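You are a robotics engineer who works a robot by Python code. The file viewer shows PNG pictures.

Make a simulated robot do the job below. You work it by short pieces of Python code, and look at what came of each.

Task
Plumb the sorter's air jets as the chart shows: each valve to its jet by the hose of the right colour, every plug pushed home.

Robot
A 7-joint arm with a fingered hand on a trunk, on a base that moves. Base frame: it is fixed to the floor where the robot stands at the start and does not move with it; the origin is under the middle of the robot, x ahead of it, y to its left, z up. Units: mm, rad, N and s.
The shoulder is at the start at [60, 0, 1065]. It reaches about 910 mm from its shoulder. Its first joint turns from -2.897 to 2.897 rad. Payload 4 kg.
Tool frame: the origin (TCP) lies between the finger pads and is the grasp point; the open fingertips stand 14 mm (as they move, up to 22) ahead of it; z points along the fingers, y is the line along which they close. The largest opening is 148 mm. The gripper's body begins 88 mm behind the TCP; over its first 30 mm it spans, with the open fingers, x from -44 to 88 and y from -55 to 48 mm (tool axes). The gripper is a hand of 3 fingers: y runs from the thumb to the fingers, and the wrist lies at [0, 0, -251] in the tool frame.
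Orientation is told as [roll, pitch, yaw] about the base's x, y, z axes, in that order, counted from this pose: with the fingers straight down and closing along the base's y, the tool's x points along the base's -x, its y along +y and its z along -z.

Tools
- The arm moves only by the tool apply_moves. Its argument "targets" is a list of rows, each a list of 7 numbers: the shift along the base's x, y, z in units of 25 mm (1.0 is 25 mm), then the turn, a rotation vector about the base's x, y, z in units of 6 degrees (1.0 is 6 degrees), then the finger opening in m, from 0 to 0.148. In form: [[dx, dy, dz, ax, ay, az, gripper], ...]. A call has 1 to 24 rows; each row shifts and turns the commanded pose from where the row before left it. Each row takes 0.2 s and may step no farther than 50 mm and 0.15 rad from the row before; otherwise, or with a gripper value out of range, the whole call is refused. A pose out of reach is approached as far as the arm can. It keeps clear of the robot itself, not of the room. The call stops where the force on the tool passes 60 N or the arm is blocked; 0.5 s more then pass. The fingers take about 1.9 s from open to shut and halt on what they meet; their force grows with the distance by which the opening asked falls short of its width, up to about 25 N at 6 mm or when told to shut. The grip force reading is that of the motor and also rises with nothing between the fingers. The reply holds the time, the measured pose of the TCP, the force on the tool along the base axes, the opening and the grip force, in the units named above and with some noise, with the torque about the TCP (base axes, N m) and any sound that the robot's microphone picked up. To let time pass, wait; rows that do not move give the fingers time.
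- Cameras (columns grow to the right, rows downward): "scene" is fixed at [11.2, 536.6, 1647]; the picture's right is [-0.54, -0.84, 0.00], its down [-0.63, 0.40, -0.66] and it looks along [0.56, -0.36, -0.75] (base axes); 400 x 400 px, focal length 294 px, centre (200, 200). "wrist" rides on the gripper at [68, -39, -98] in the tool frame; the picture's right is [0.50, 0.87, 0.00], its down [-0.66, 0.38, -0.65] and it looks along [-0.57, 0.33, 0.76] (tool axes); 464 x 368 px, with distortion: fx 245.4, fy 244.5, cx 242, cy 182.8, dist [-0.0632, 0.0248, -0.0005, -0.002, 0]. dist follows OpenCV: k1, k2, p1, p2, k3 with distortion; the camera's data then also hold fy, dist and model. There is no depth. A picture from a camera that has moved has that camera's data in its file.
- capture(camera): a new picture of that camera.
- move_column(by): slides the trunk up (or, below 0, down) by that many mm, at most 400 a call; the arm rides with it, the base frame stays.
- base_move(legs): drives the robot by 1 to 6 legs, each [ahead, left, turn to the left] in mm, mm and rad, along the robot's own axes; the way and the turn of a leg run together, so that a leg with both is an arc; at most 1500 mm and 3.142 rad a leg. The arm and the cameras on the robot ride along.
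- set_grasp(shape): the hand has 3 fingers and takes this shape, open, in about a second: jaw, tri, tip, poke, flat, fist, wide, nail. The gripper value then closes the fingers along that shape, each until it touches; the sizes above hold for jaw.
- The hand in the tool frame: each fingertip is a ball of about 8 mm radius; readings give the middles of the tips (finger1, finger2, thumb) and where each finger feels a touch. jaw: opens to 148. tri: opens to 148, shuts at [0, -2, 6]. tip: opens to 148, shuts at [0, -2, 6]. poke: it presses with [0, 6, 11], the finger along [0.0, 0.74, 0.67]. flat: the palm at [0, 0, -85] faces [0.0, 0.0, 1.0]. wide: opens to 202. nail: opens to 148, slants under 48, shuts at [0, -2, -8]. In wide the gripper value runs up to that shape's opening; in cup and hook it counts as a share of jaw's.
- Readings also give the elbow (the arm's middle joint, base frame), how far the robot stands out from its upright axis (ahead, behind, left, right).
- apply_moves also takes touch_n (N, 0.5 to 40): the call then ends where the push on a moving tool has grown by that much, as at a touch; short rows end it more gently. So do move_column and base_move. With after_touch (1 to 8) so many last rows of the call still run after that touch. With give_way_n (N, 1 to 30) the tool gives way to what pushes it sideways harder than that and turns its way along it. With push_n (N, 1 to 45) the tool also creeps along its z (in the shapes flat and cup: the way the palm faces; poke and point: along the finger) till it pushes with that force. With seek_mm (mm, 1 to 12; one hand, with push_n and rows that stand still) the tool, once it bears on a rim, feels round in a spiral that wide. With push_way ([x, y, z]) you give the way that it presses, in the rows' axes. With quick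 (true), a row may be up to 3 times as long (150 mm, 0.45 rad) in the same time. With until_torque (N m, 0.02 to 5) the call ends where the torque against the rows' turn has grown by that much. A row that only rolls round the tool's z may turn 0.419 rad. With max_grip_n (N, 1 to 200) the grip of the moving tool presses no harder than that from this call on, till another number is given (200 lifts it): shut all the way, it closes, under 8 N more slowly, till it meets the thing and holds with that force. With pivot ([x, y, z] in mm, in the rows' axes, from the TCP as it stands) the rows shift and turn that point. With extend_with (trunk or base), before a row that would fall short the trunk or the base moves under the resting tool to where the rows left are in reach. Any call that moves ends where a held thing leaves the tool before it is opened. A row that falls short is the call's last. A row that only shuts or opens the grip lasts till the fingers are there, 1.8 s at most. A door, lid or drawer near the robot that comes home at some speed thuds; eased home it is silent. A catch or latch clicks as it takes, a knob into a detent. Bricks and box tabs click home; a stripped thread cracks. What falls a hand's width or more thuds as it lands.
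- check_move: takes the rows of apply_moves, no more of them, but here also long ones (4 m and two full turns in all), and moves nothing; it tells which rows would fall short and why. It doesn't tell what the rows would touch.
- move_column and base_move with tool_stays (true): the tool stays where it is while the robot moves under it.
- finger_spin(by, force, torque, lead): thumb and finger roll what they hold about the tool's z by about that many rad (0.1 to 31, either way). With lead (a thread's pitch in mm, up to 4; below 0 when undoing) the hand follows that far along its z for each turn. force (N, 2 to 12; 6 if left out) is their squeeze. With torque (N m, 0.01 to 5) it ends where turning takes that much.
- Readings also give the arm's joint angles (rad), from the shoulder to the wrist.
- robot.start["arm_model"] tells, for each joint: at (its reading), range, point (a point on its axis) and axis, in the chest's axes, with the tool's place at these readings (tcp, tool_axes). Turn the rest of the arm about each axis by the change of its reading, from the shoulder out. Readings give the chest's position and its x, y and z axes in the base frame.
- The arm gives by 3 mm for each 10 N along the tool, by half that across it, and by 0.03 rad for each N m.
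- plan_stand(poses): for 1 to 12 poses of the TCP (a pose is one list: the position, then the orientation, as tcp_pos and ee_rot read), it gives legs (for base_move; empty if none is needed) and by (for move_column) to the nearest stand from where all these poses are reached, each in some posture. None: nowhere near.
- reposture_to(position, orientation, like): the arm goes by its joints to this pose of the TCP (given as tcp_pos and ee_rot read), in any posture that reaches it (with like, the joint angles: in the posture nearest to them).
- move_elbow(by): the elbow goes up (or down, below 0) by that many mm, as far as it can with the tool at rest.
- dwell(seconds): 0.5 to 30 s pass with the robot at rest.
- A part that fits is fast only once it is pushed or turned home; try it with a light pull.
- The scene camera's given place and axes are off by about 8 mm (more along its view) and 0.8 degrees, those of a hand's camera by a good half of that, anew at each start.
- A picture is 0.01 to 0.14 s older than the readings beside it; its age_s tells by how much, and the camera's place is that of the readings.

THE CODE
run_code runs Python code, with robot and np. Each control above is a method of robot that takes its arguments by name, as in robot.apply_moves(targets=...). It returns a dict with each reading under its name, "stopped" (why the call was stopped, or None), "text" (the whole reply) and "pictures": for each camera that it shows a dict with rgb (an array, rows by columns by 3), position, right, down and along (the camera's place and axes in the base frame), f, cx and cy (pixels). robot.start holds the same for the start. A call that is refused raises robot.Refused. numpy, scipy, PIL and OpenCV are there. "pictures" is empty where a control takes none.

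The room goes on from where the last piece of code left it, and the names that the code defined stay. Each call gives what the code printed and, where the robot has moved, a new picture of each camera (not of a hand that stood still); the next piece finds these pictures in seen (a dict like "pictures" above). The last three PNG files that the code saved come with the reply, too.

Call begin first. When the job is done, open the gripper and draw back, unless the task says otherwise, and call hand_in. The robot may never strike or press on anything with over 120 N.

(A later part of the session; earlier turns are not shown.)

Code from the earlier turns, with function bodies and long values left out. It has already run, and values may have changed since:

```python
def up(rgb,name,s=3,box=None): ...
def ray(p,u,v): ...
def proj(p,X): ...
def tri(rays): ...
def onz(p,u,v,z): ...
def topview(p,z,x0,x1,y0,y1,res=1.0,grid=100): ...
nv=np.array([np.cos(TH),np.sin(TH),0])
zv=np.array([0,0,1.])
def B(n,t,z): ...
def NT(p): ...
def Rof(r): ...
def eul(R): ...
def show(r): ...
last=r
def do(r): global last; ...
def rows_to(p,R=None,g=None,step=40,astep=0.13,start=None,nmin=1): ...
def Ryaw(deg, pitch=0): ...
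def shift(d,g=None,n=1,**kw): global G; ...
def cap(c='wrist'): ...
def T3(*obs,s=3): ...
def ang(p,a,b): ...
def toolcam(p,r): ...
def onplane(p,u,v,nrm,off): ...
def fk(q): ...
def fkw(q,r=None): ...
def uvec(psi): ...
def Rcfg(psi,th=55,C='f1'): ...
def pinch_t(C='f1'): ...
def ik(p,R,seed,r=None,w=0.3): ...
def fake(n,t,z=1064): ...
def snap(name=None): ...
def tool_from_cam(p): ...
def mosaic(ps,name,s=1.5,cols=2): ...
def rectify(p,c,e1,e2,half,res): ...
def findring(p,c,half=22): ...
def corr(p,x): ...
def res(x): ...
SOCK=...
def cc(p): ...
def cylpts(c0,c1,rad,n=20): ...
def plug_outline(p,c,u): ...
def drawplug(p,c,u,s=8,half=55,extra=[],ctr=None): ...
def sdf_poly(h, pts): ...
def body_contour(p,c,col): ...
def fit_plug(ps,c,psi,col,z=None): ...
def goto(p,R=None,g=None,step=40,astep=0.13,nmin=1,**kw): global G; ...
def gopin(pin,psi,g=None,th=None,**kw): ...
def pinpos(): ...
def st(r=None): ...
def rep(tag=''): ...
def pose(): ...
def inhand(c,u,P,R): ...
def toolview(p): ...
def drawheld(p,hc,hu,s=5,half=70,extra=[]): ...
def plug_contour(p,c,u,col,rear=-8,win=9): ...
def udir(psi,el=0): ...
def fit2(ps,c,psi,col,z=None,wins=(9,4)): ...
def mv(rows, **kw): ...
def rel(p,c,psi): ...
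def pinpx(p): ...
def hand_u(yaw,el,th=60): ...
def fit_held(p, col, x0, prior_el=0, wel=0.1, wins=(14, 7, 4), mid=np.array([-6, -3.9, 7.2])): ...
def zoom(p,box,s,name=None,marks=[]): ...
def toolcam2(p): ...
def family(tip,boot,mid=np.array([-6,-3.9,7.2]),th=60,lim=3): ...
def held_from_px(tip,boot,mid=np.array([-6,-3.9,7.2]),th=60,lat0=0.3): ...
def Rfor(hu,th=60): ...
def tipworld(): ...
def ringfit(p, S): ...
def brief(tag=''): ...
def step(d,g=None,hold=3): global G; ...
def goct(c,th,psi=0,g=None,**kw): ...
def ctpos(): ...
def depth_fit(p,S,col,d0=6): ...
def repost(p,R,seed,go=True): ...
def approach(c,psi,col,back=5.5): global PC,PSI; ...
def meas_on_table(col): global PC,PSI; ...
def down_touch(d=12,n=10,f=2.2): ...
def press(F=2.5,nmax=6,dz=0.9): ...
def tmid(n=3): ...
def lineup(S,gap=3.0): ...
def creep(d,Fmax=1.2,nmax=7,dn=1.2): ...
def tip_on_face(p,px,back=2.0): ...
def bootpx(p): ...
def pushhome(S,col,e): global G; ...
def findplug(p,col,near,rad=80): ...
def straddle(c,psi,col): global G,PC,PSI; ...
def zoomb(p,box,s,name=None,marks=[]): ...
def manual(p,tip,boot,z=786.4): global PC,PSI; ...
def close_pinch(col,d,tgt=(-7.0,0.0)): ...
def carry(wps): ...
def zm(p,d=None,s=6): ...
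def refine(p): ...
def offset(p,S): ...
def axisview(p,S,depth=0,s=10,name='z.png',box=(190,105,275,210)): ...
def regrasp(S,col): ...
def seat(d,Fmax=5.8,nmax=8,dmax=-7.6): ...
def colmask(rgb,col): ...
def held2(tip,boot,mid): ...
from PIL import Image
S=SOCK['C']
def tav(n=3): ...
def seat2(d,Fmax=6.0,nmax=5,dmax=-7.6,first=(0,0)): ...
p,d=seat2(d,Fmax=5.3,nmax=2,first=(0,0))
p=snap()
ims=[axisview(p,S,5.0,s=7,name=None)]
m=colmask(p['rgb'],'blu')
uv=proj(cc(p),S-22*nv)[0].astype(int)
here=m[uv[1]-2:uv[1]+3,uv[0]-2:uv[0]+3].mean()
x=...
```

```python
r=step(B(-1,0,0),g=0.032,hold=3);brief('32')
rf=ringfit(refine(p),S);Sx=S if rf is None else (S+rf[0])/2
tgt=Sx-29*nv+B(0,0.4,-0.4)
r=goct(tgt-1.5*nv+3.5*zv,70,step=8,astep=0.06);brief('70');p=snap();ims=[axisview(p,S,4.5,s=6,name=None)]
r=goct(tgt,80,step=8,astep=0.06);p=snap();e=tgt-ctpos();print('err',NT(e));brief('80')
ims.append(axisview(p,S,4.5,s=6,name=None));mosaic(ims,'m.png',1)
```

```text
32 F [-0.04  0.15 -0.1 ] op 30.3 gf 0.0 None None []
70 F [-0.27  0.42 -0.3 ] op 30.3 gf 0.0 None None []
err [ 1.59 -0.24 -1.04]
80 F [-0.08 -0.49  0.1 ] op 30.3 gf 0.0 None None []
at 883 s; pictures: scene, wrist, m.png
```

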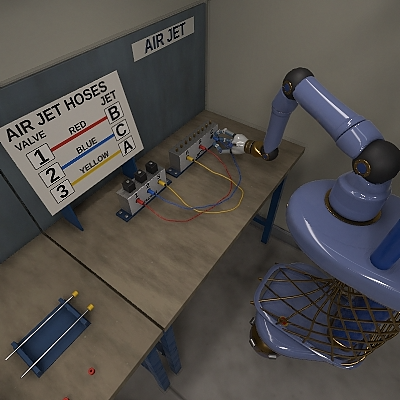

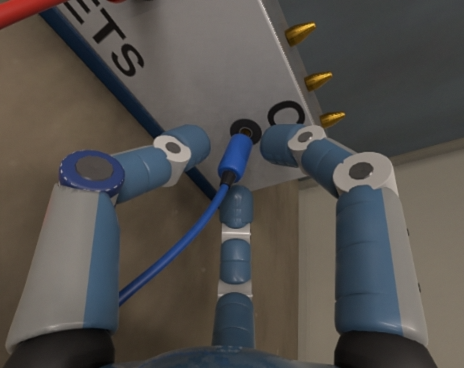

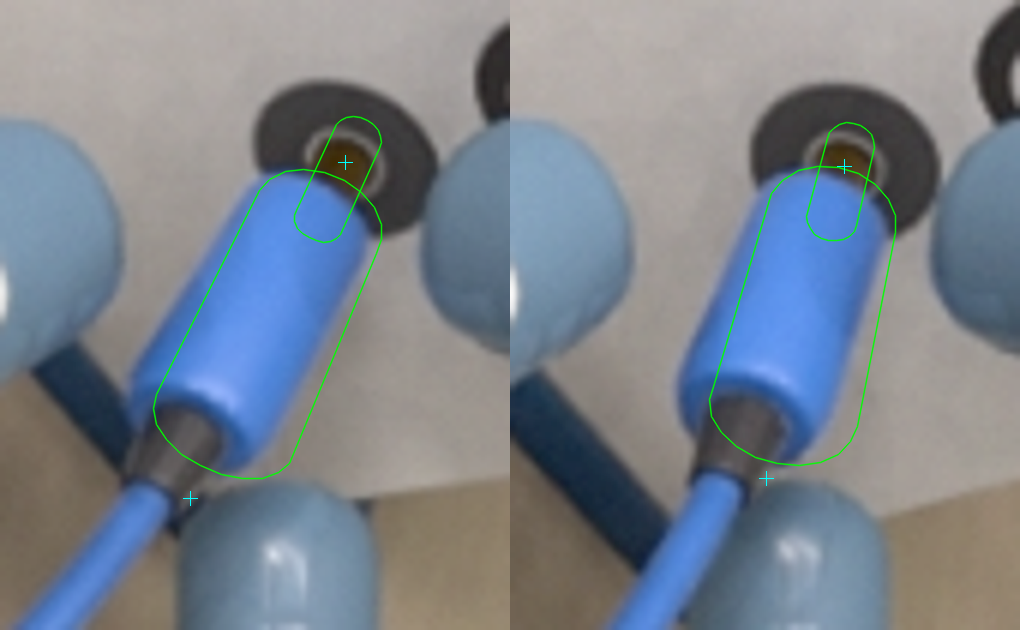

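```python
r=step(B(1.0,0,0),hold=1)
pushhome(S,'blu',e)
```

```text
18 F [-0.03  0.2   0.05] op 17.9 gf 0.0 None None []
shut F [0.67 0.25 1.19] op 16.1 gf 24.9 [[5.6, 2.9, 5.8], [-5.8, 3.5, 2.5], [-0.7, -8.1, 3.8]] None []
0 n=794.5 F [-2.76 -0.13  1.11] op 16.1 gf 25.3 [[6.0, 2.7, 5.2], [-6.3, 2.8, 3.7], [-1.1, -8.1, 2.8]] None []
1 n=794.8 F [-4.55 -0.2   1.14] op 16.2 gf 25.4 [[6.6, 4.4, 5.7], [-5.7, 3.0, 2.6], [-1.4, -6.9, 2.8]] None []
2 n=795.3 F [-6.05  0.28  1.37] op 16.4 gf 25.1 [[6.3, 4.6, 5.5], [-6.5, 3.7, 2.8], [-0.7, -7.5, 2.6]] None []
3 n=795.8 F [-8.92  0.87  3.14] op 16.4 gf 24.6 [[5.9, 4.0, 6.1], [-6.2, 3.1, 3.1], [-0.9, -8.6, 3.1]] None []
4 n=797.9 F [-8.02  0.7   2.12] op 16.5 gf 24.8 [[5.7, 2.8, 5.3], [-6.2, 3.5, 2.5], [-0.9, -8.0, 3.1]] None []
5 n=799.4 F [-10.02   2.38   2.31] op 16.5 gf 24.9 [[6.4, 3.0, 5.5], [-5.9, 2.4, 3.8], [-1.3, -7.9, 4.0]] None []
6 n=799.6 F [-12.51   1.04   1.99] op 16.7 gf 24.6 [[5.5, 2.7, 6.0], [-5.7, 2.8, 3.8], [-1.1, -8.7, 3.0]] None []
7 n=800.3 F [-14.11   1.02   2.18] op 17.7 gf 25.0 [[6.2, 2.7, 4.9], [-6.1, 2.9, 2.6], [-0.9, -7.6, 2.0]] None []
8 n=801.6 F [-15.76   0.95   2.54] op 17.9 gf 24.8 [[6.0, 2.9, 5.4], [-5.8, 2.8, 3.1], [-1.5, -8.0, 2.5]] None []
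9 n=801.8 F [-16.22   0.71   2.54] op 17.9 gf 24.6 [[5.9, 3.0, 3.8], [-5.9, 3.6, 2.9], [-1.0, -7.9, 2.8]] None []
10 n=806.0 F [-12.24   0.87   1.14] op 18.2 gf 25.3 [[6.1, 3.2, 4.0], [-6.0, 2.9, 2.9], [-0.9, -8.6, 2.7]] None ['heard: snap']
11 n=806.2 F [-12.87   0.24   1.72] op 18.2 gf 25.1 [[5.4, 2.6, 4.0], [-6.1, 3.1, 3.2], [-1.5, -7.7, 2.8]] None []
12 n=806.9 F [-16.08   0.53   0.78] op 18.2 gf 25.0 [[6.2, 2.8, 4.2], [-6.4, 2.8, 2.7], [-0.8, -7.4, 3.1]] None []
pull n=804.6 F [4.4  1.34 1.29] op 16.9 gf 25.6 [[6.1, 3.3, 4.8], [-5.9, 3.7, 2.6], [-0.4, -8.5, 2.8]] None []
snap True [14.03 -4.43 -2.39]
[14.1  -1.13 -0.49]
at 912 s; pictures: scene, wrist, m.png
```

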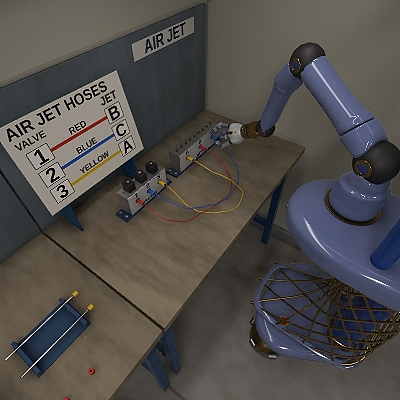

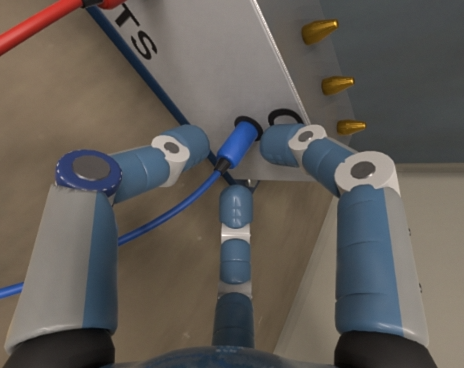

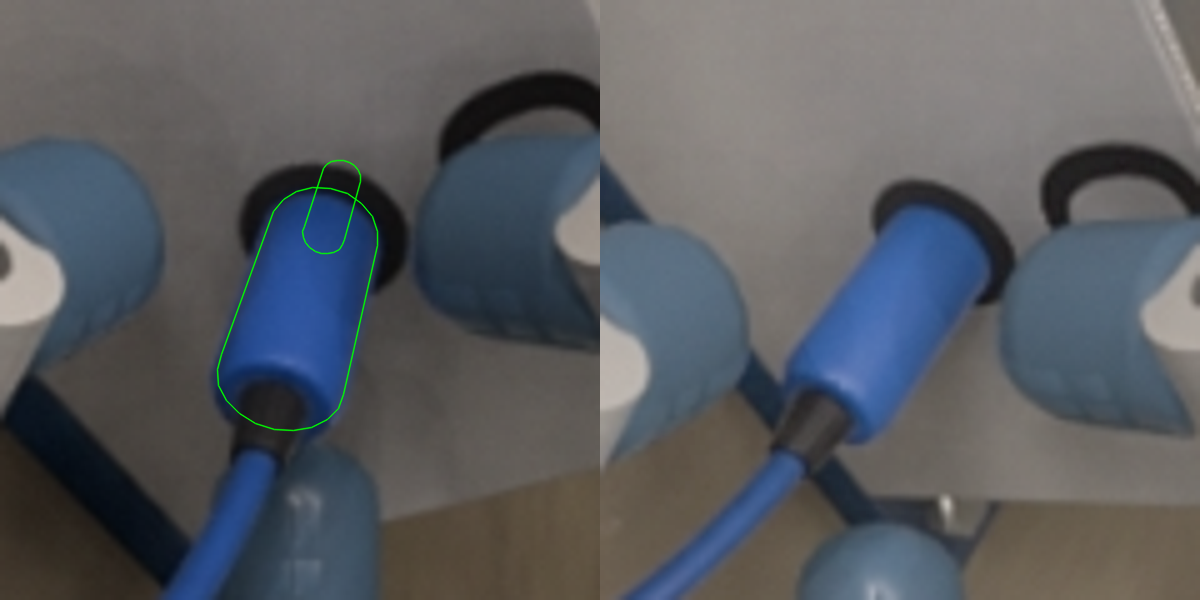

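```python
r=shift(B(-15,0,25),n=3);brief('up')
r=gopin(B(740,-434,940),0,g=0.07,step=25);brief('clear')
r=gopin(B(765,-400,935),0,g=0.14,th=35,step=25,astep=0.1);p=snap();st()
up(p['rgb'],'w.png',3)
up(cap('scene')['rgb'],'s.png',4,(90,110,320,320))
```

```text
up F [-0.85  0.86 -0.4 ] op 32.8 gf 0.2 None None []
clear F [0.11 0.28 0.2 ] op 69.9 gf 0.1 None None []
t 916.6 stop None pin [ 764.53 -399.93  936.04] psi -0.5 th 34.9 roll 0.3 F [-0.03  0.29 -0.42] T [-0.03 -0.01  0.04] op 139.5 gf 0.0 tips [[67.9, 38.8, 5.6], [-66.8, 38.6, 5.9], [0.2, -77.6, 6.3]]
at 917 s; pictures: scene, wrist, w.png, s.png
```

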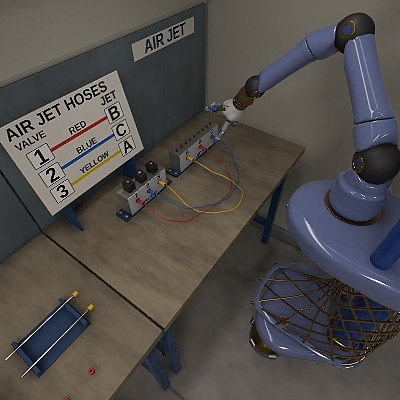

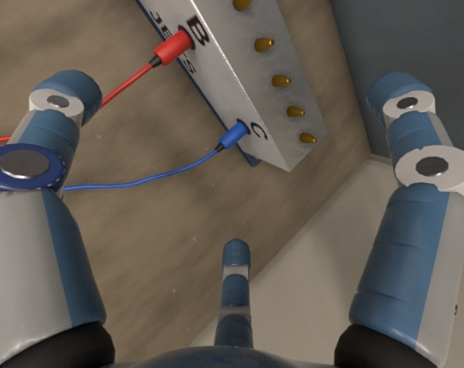

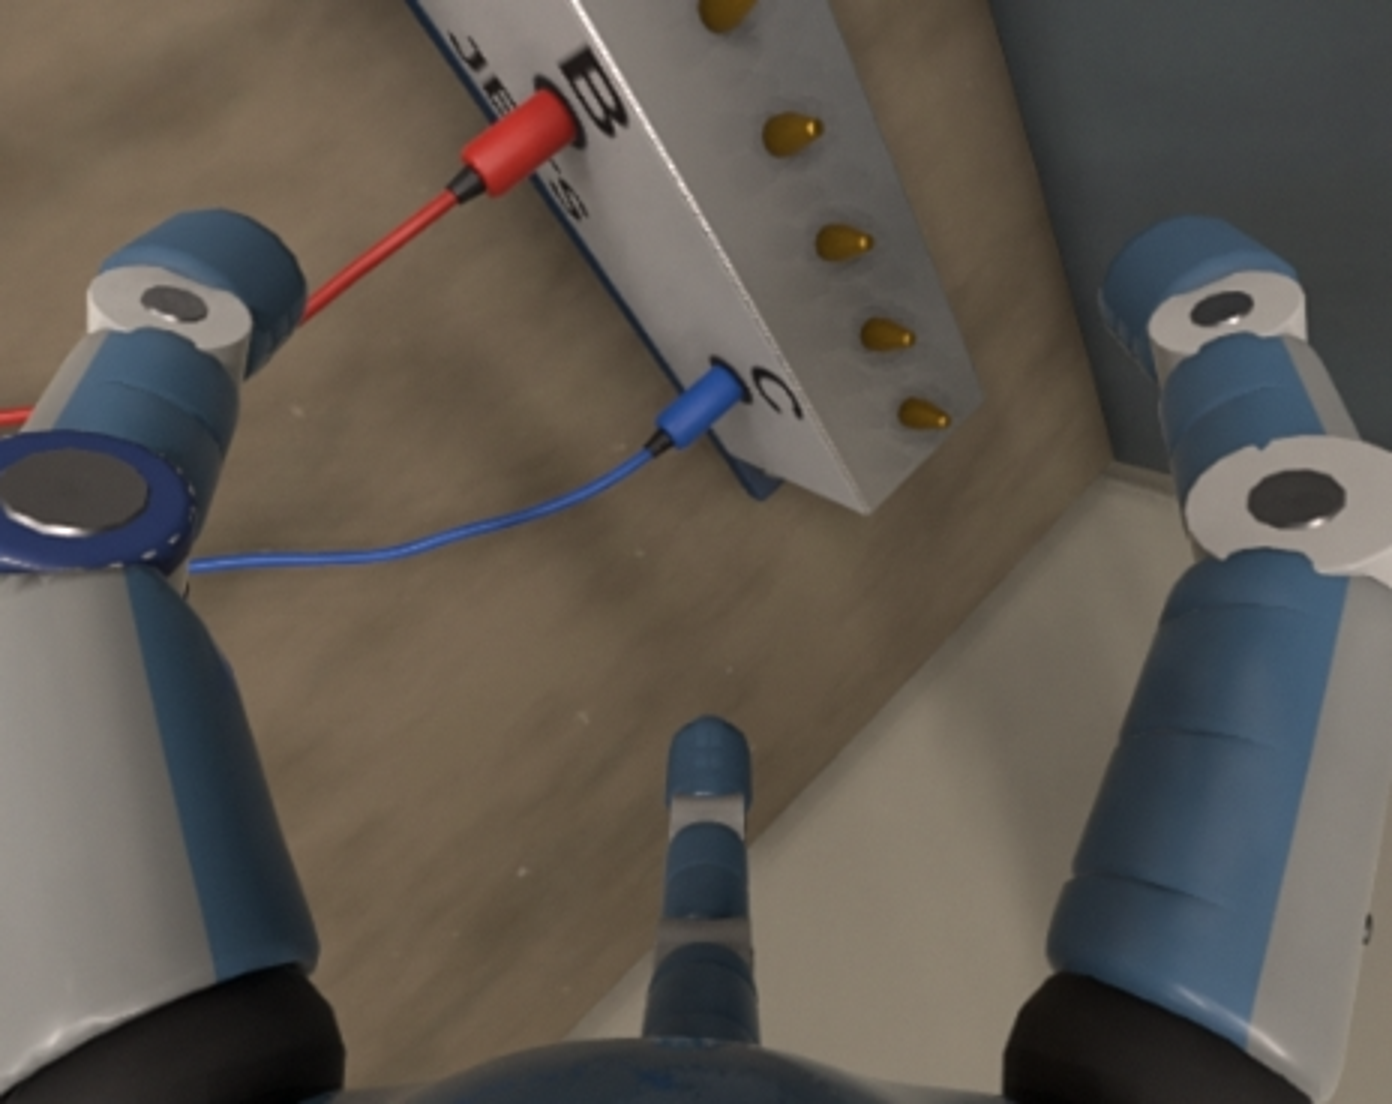

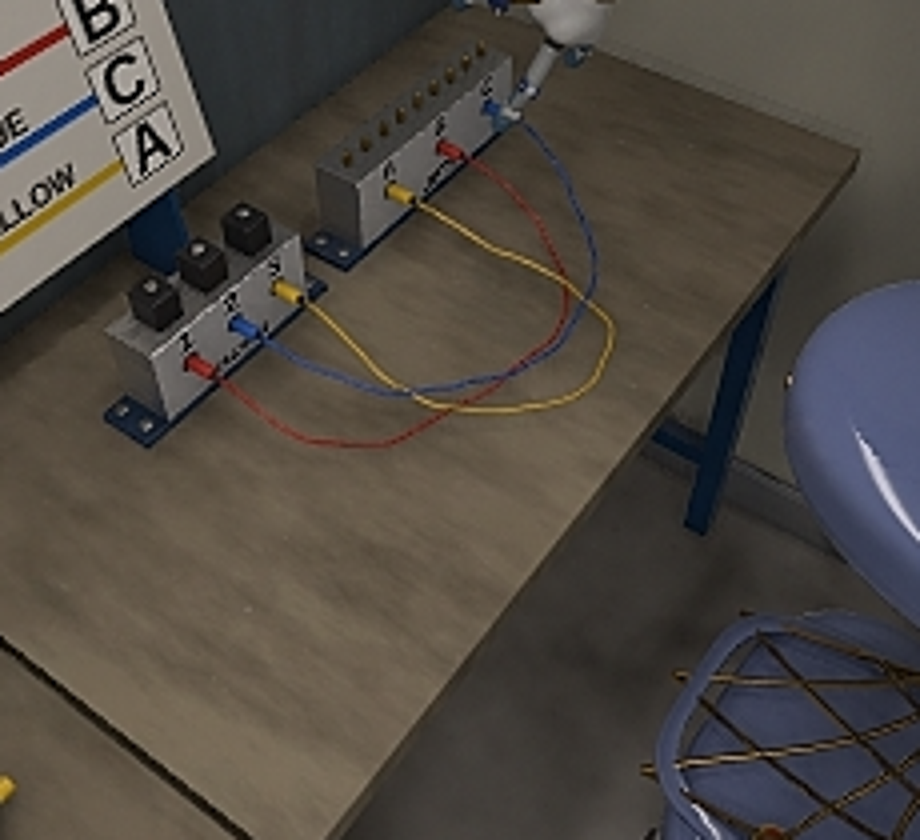

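```python
r=gopin(B(750,-300,950),0,g=0.11,th=35,step=30,astep=0.1);p1=snap();brief('A')
r=gopin(B(745,-75,955),0,th=35,step=35,astep=0.1);p2=snap();st()
up(p1['rgb'],'w1.png',3);up(p2['rgb'],'w2.png',3)
for p_,ks in ((p1,[('A','yel'),('B','red')]),(p2,[('1','red'),('2','blu'),('3','yel')])):
    for k,col in ks:
        try:
            Sk=SOCK[k] if k in SOCK else SOCK[int(k)]
            print(k,proj(cc(p_),Sk)[0])
        except Exception as ex: print(k,ex)
```

```text
A F [-0.14 -0.11  0.16] op 107.6 gf 0.2 None None []
t 921.2 stop None pin [744.27 -75.96 958.02] psi 0.3 th 34.8 roll -0.1 F [ 0.11 -0.12  0.12] T [ 0.05 -0.01 -0.01] op 107.6 gf 0.0 tips [[53.7, 31.0, 5.0], [-53.8, 31.0, 6.4], [-0.1, -63.3, 6.1]]
A [202.45  44.22]
B [252.52 125.16]
1 [142.65 -60.5 ]
2 [192.81  22.61]
3 [229.46  83.19]
at 921 s; pictures: scene, wrist, w1.png, w2.png
```

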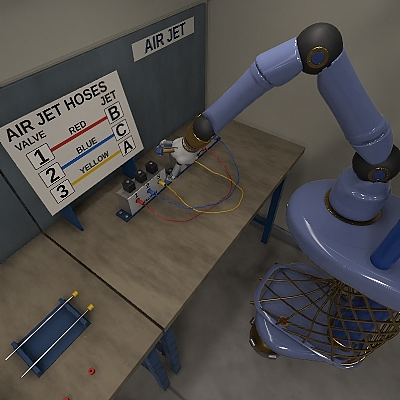

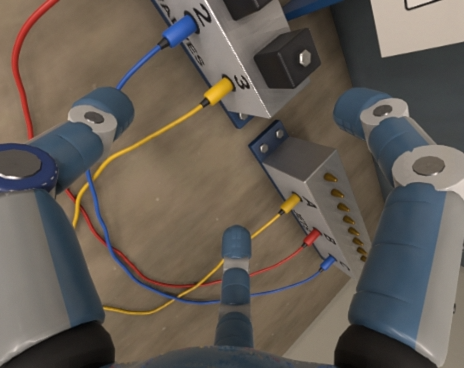

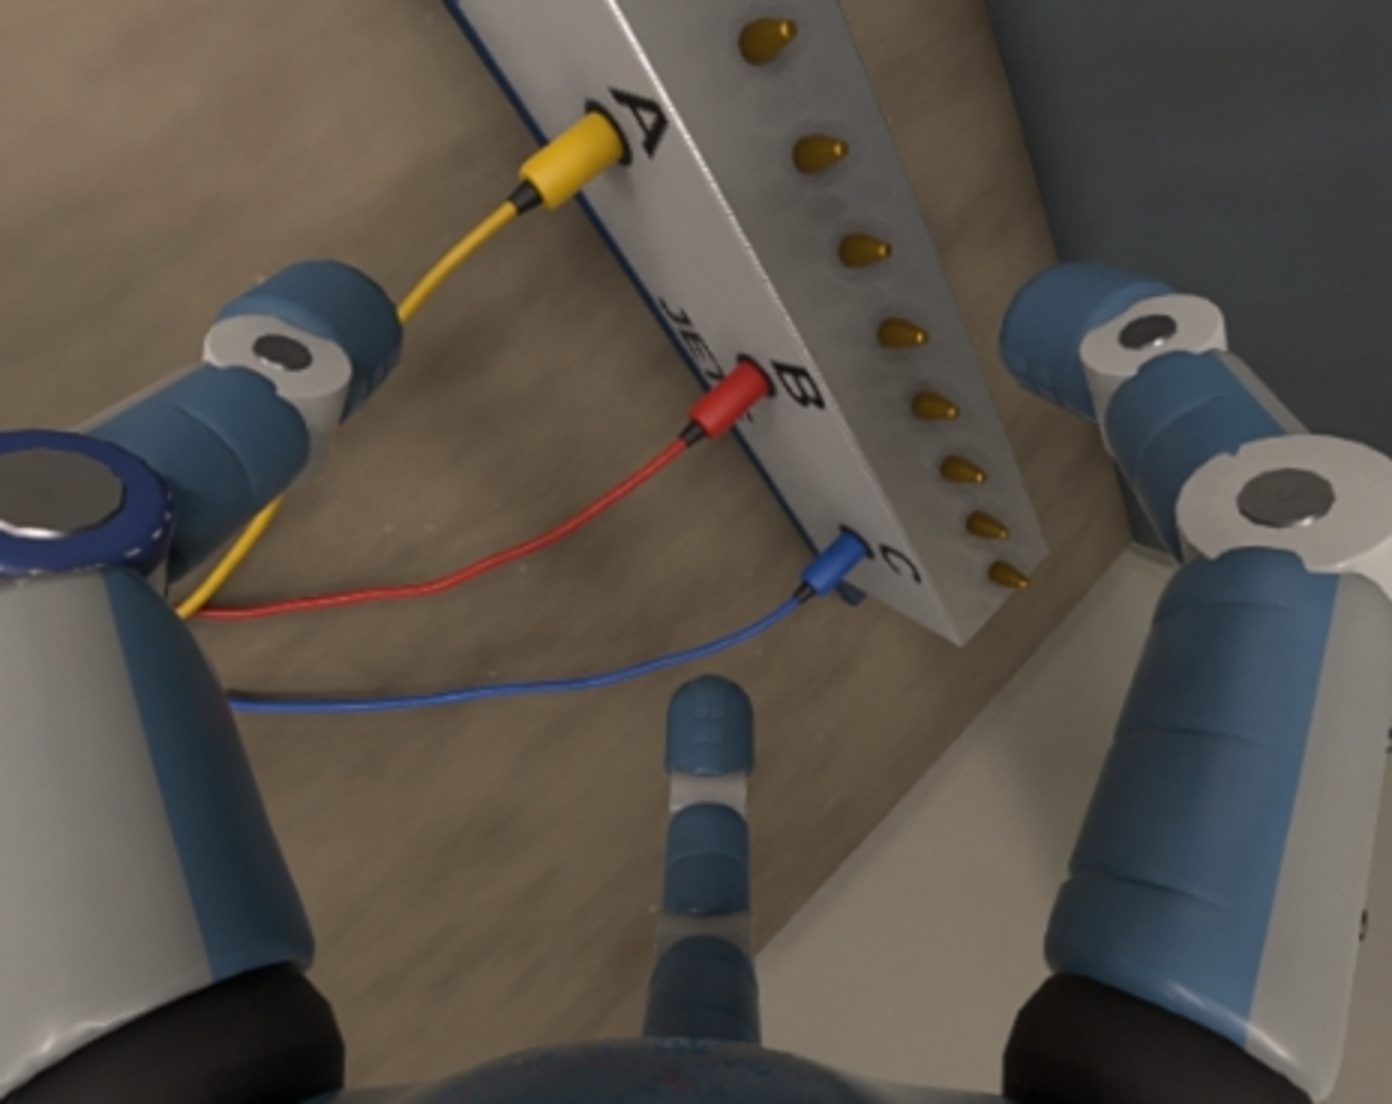

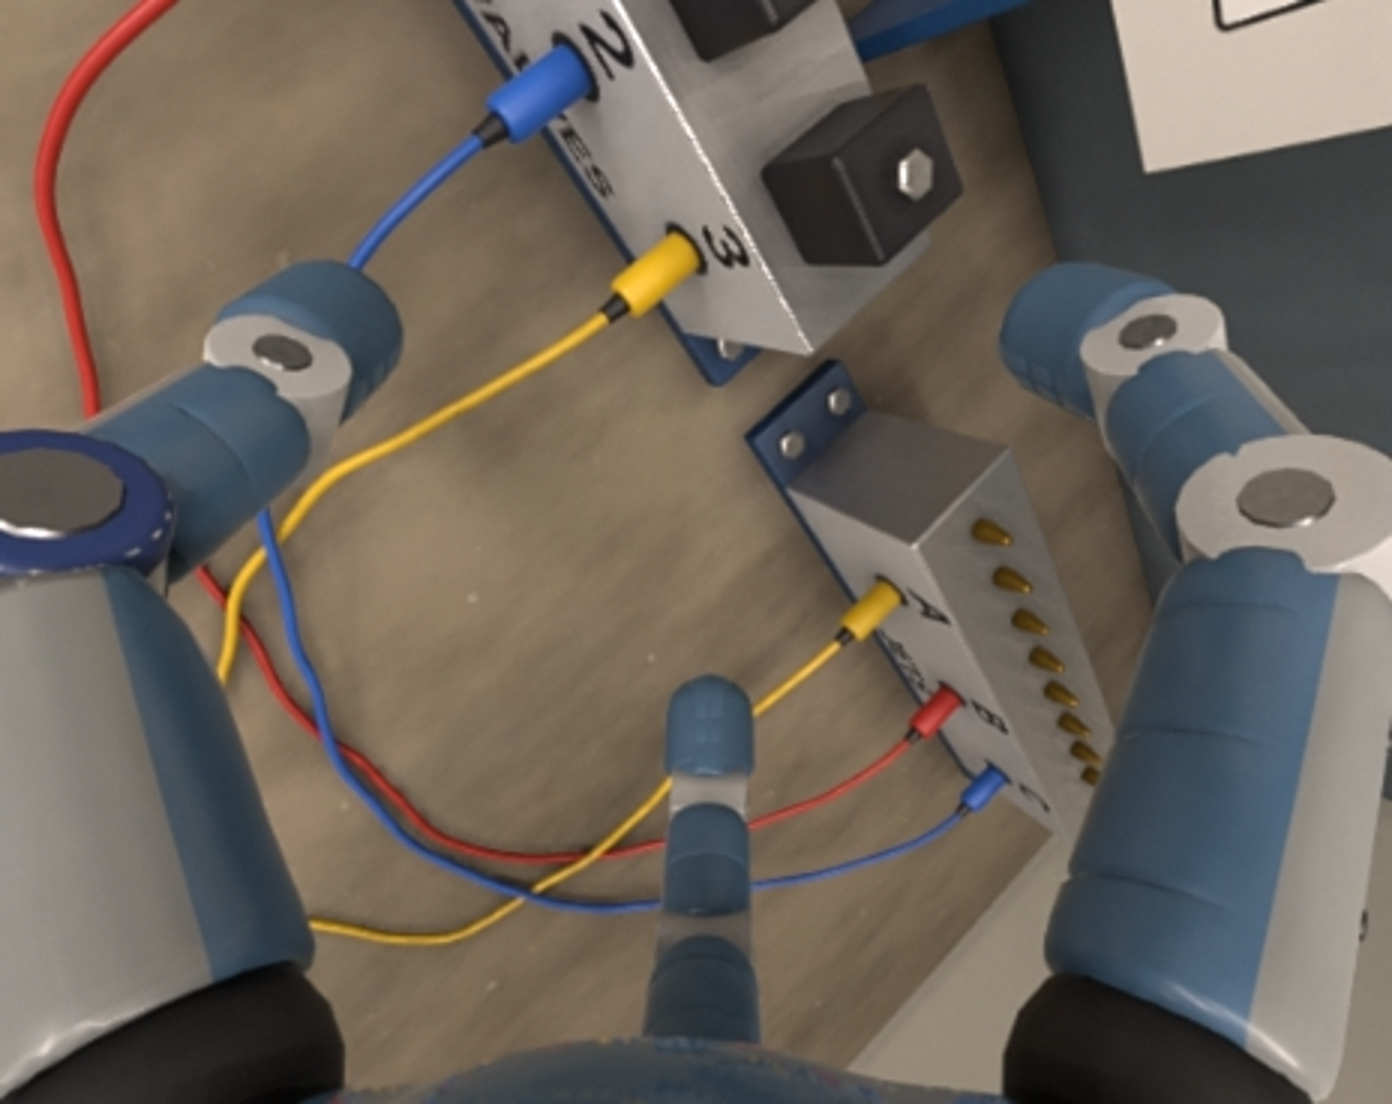

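```python
r=gopin(B(745,15,955),0,th=35,step=30,astep=0.1);p3=snap();st()
up(p3['rgb'],'w3.png',3)
r=gopin(B(680,-150,1010),0,th=35,step=35,astep=0.1)
r=gopin(B(610,-330,1040),0,g=0.14,th=30,step=35,astep=0.1);r=do(robot.dwell(seconds=3));st()
s=cap('scene')['rgb'];s0=robot.start['pictures']['scene']['rgb']
Image.fromarray(np.concatenate([np.asarray(s0),np.asarray(s)],1).astype(np.uint8)).resize((1600,800),Image.LANCZOS).save('cmp.png')
up(s,'s.png',4,(0,60,270,260))
```

```text
t 922.9 stop None pin [743.81  13.32 952.42] psi 0.2 th 35.0 roll -0.5 F [0.3  0.36 0.02] T [-0.   -0.04  0.  ] op 107.6 gf 0.0 tips [[53.7, 31.0, 5.0], [-53.8, 31.0, 6.4], [-0.1, -63.3, 6.1]]
t 929.2 stop None pin [ 612.94 -332.93 1037.55] psi -0.4 th 30.1 roll 0.2 F [0.23 0.14 0.  ] T [-0.   -0.01  0.  ] op 139.1 gf 0.0 tips [[67.0, 38.5, 6.4], [-66.5, 39.2, 5.9], [-0.5, -78.3, 5.7]]
at 929 s; pictures: scene, wrist, w3.png, cmp.png, s.png
```

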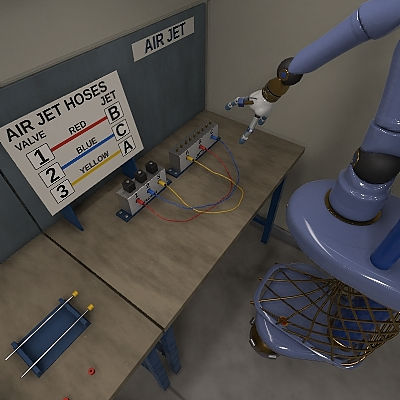

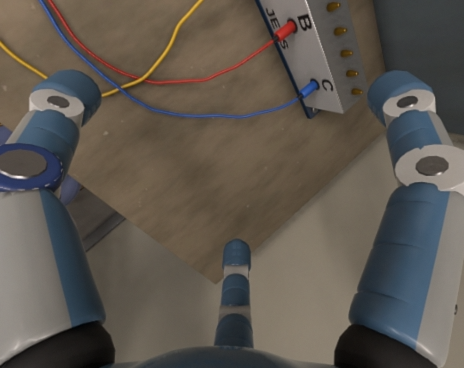

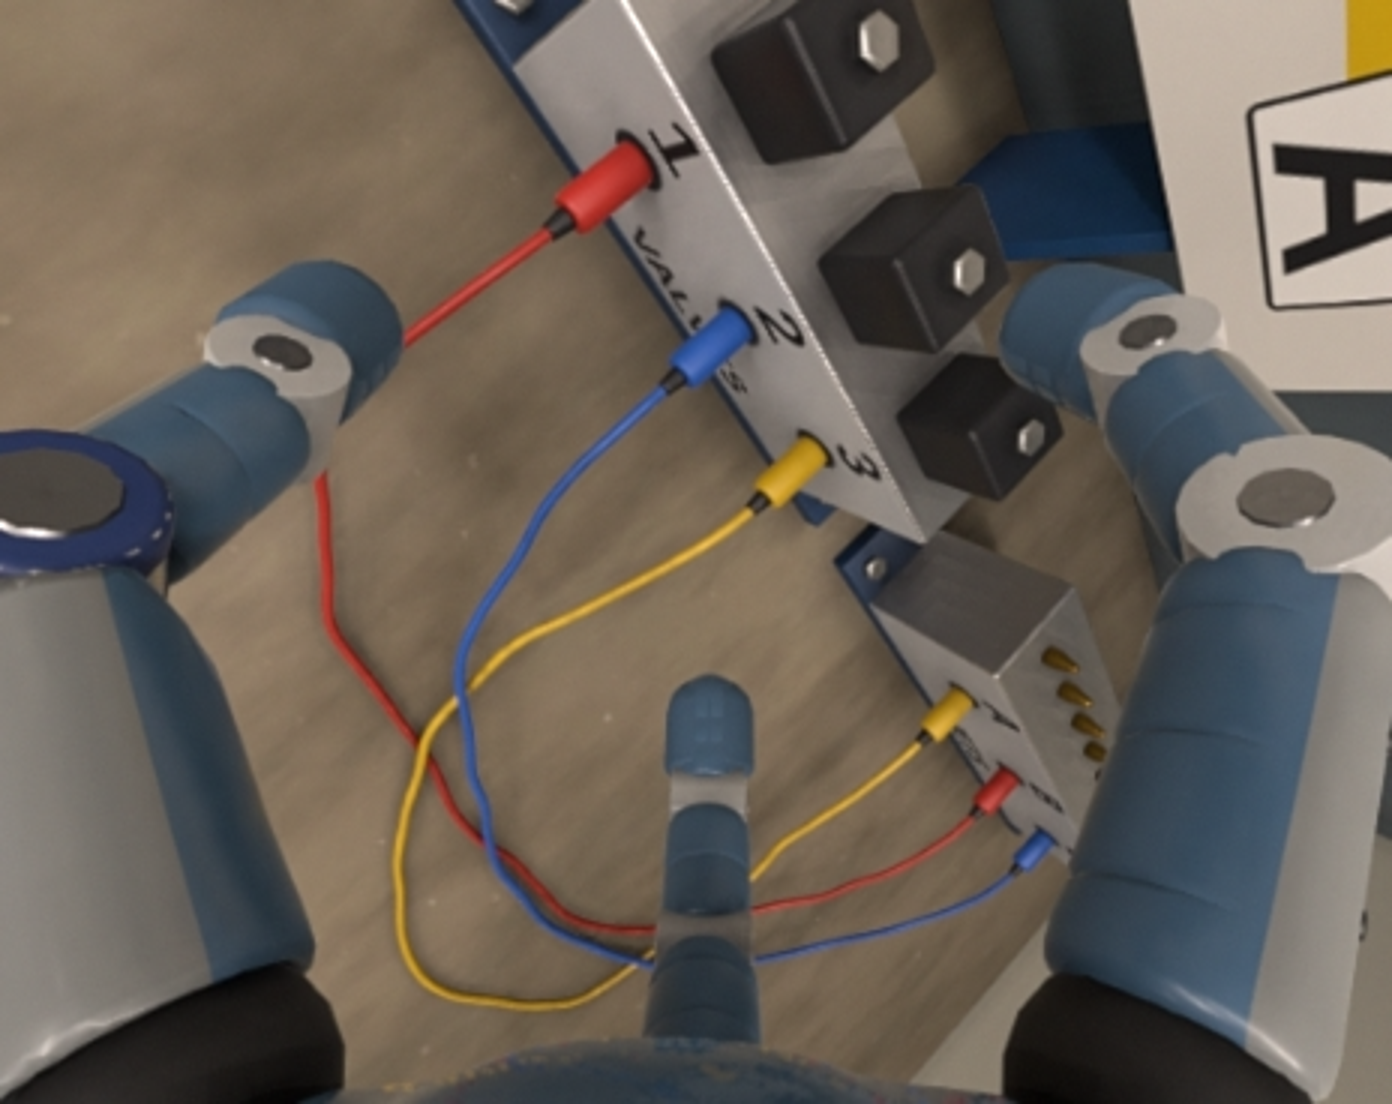

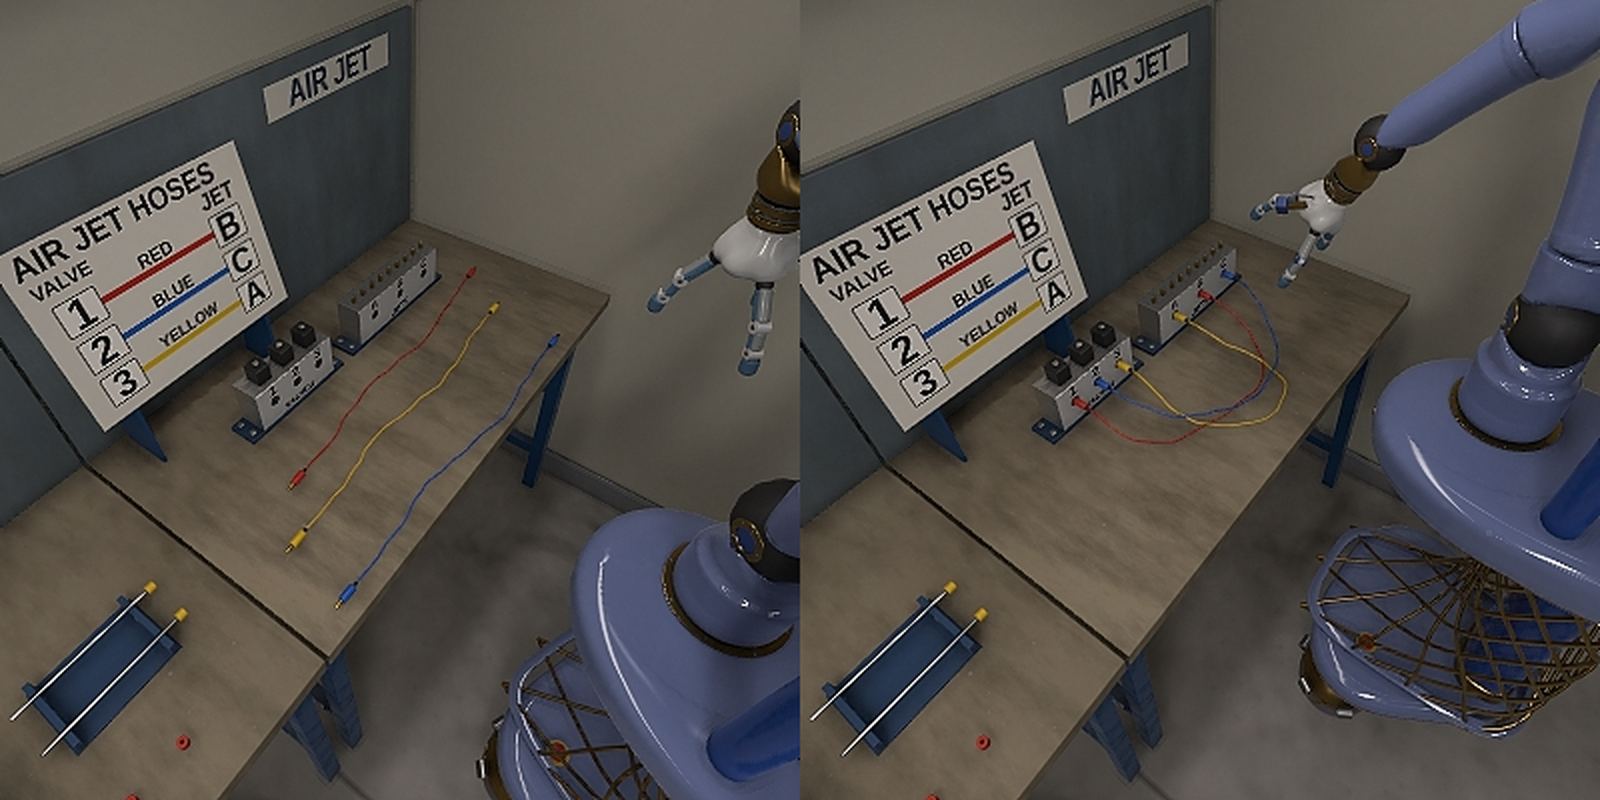

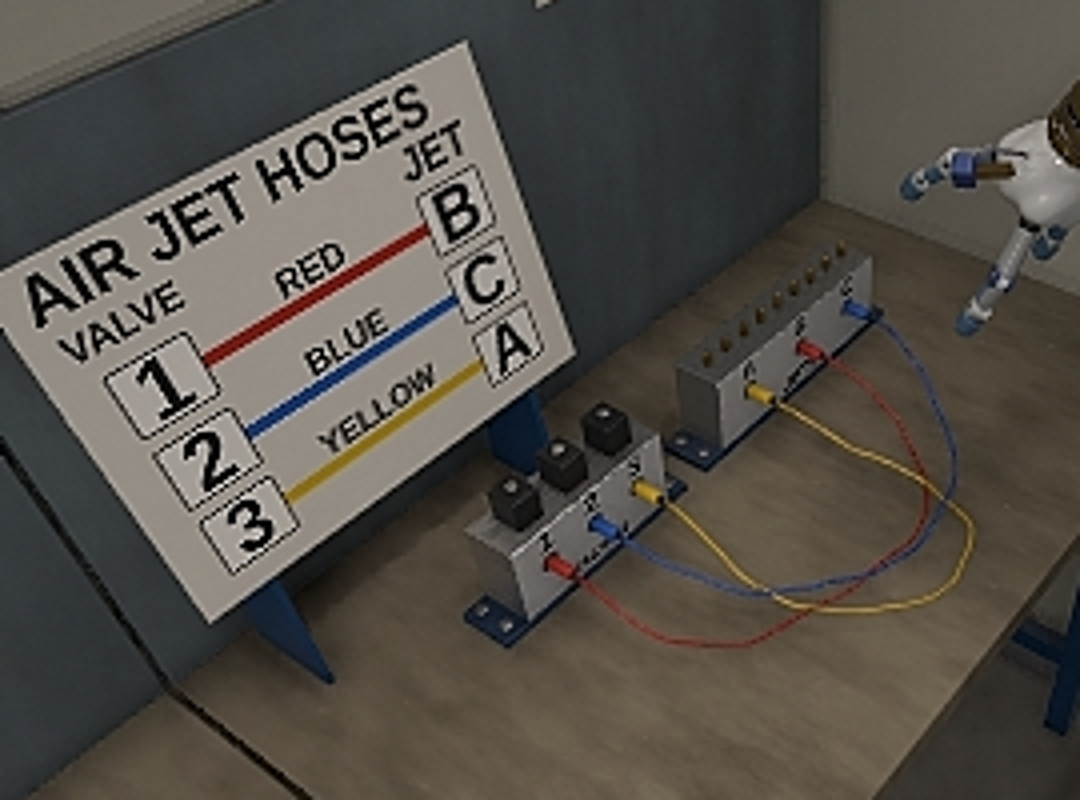

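Request:
hand_in()

```text
Handed in.
```

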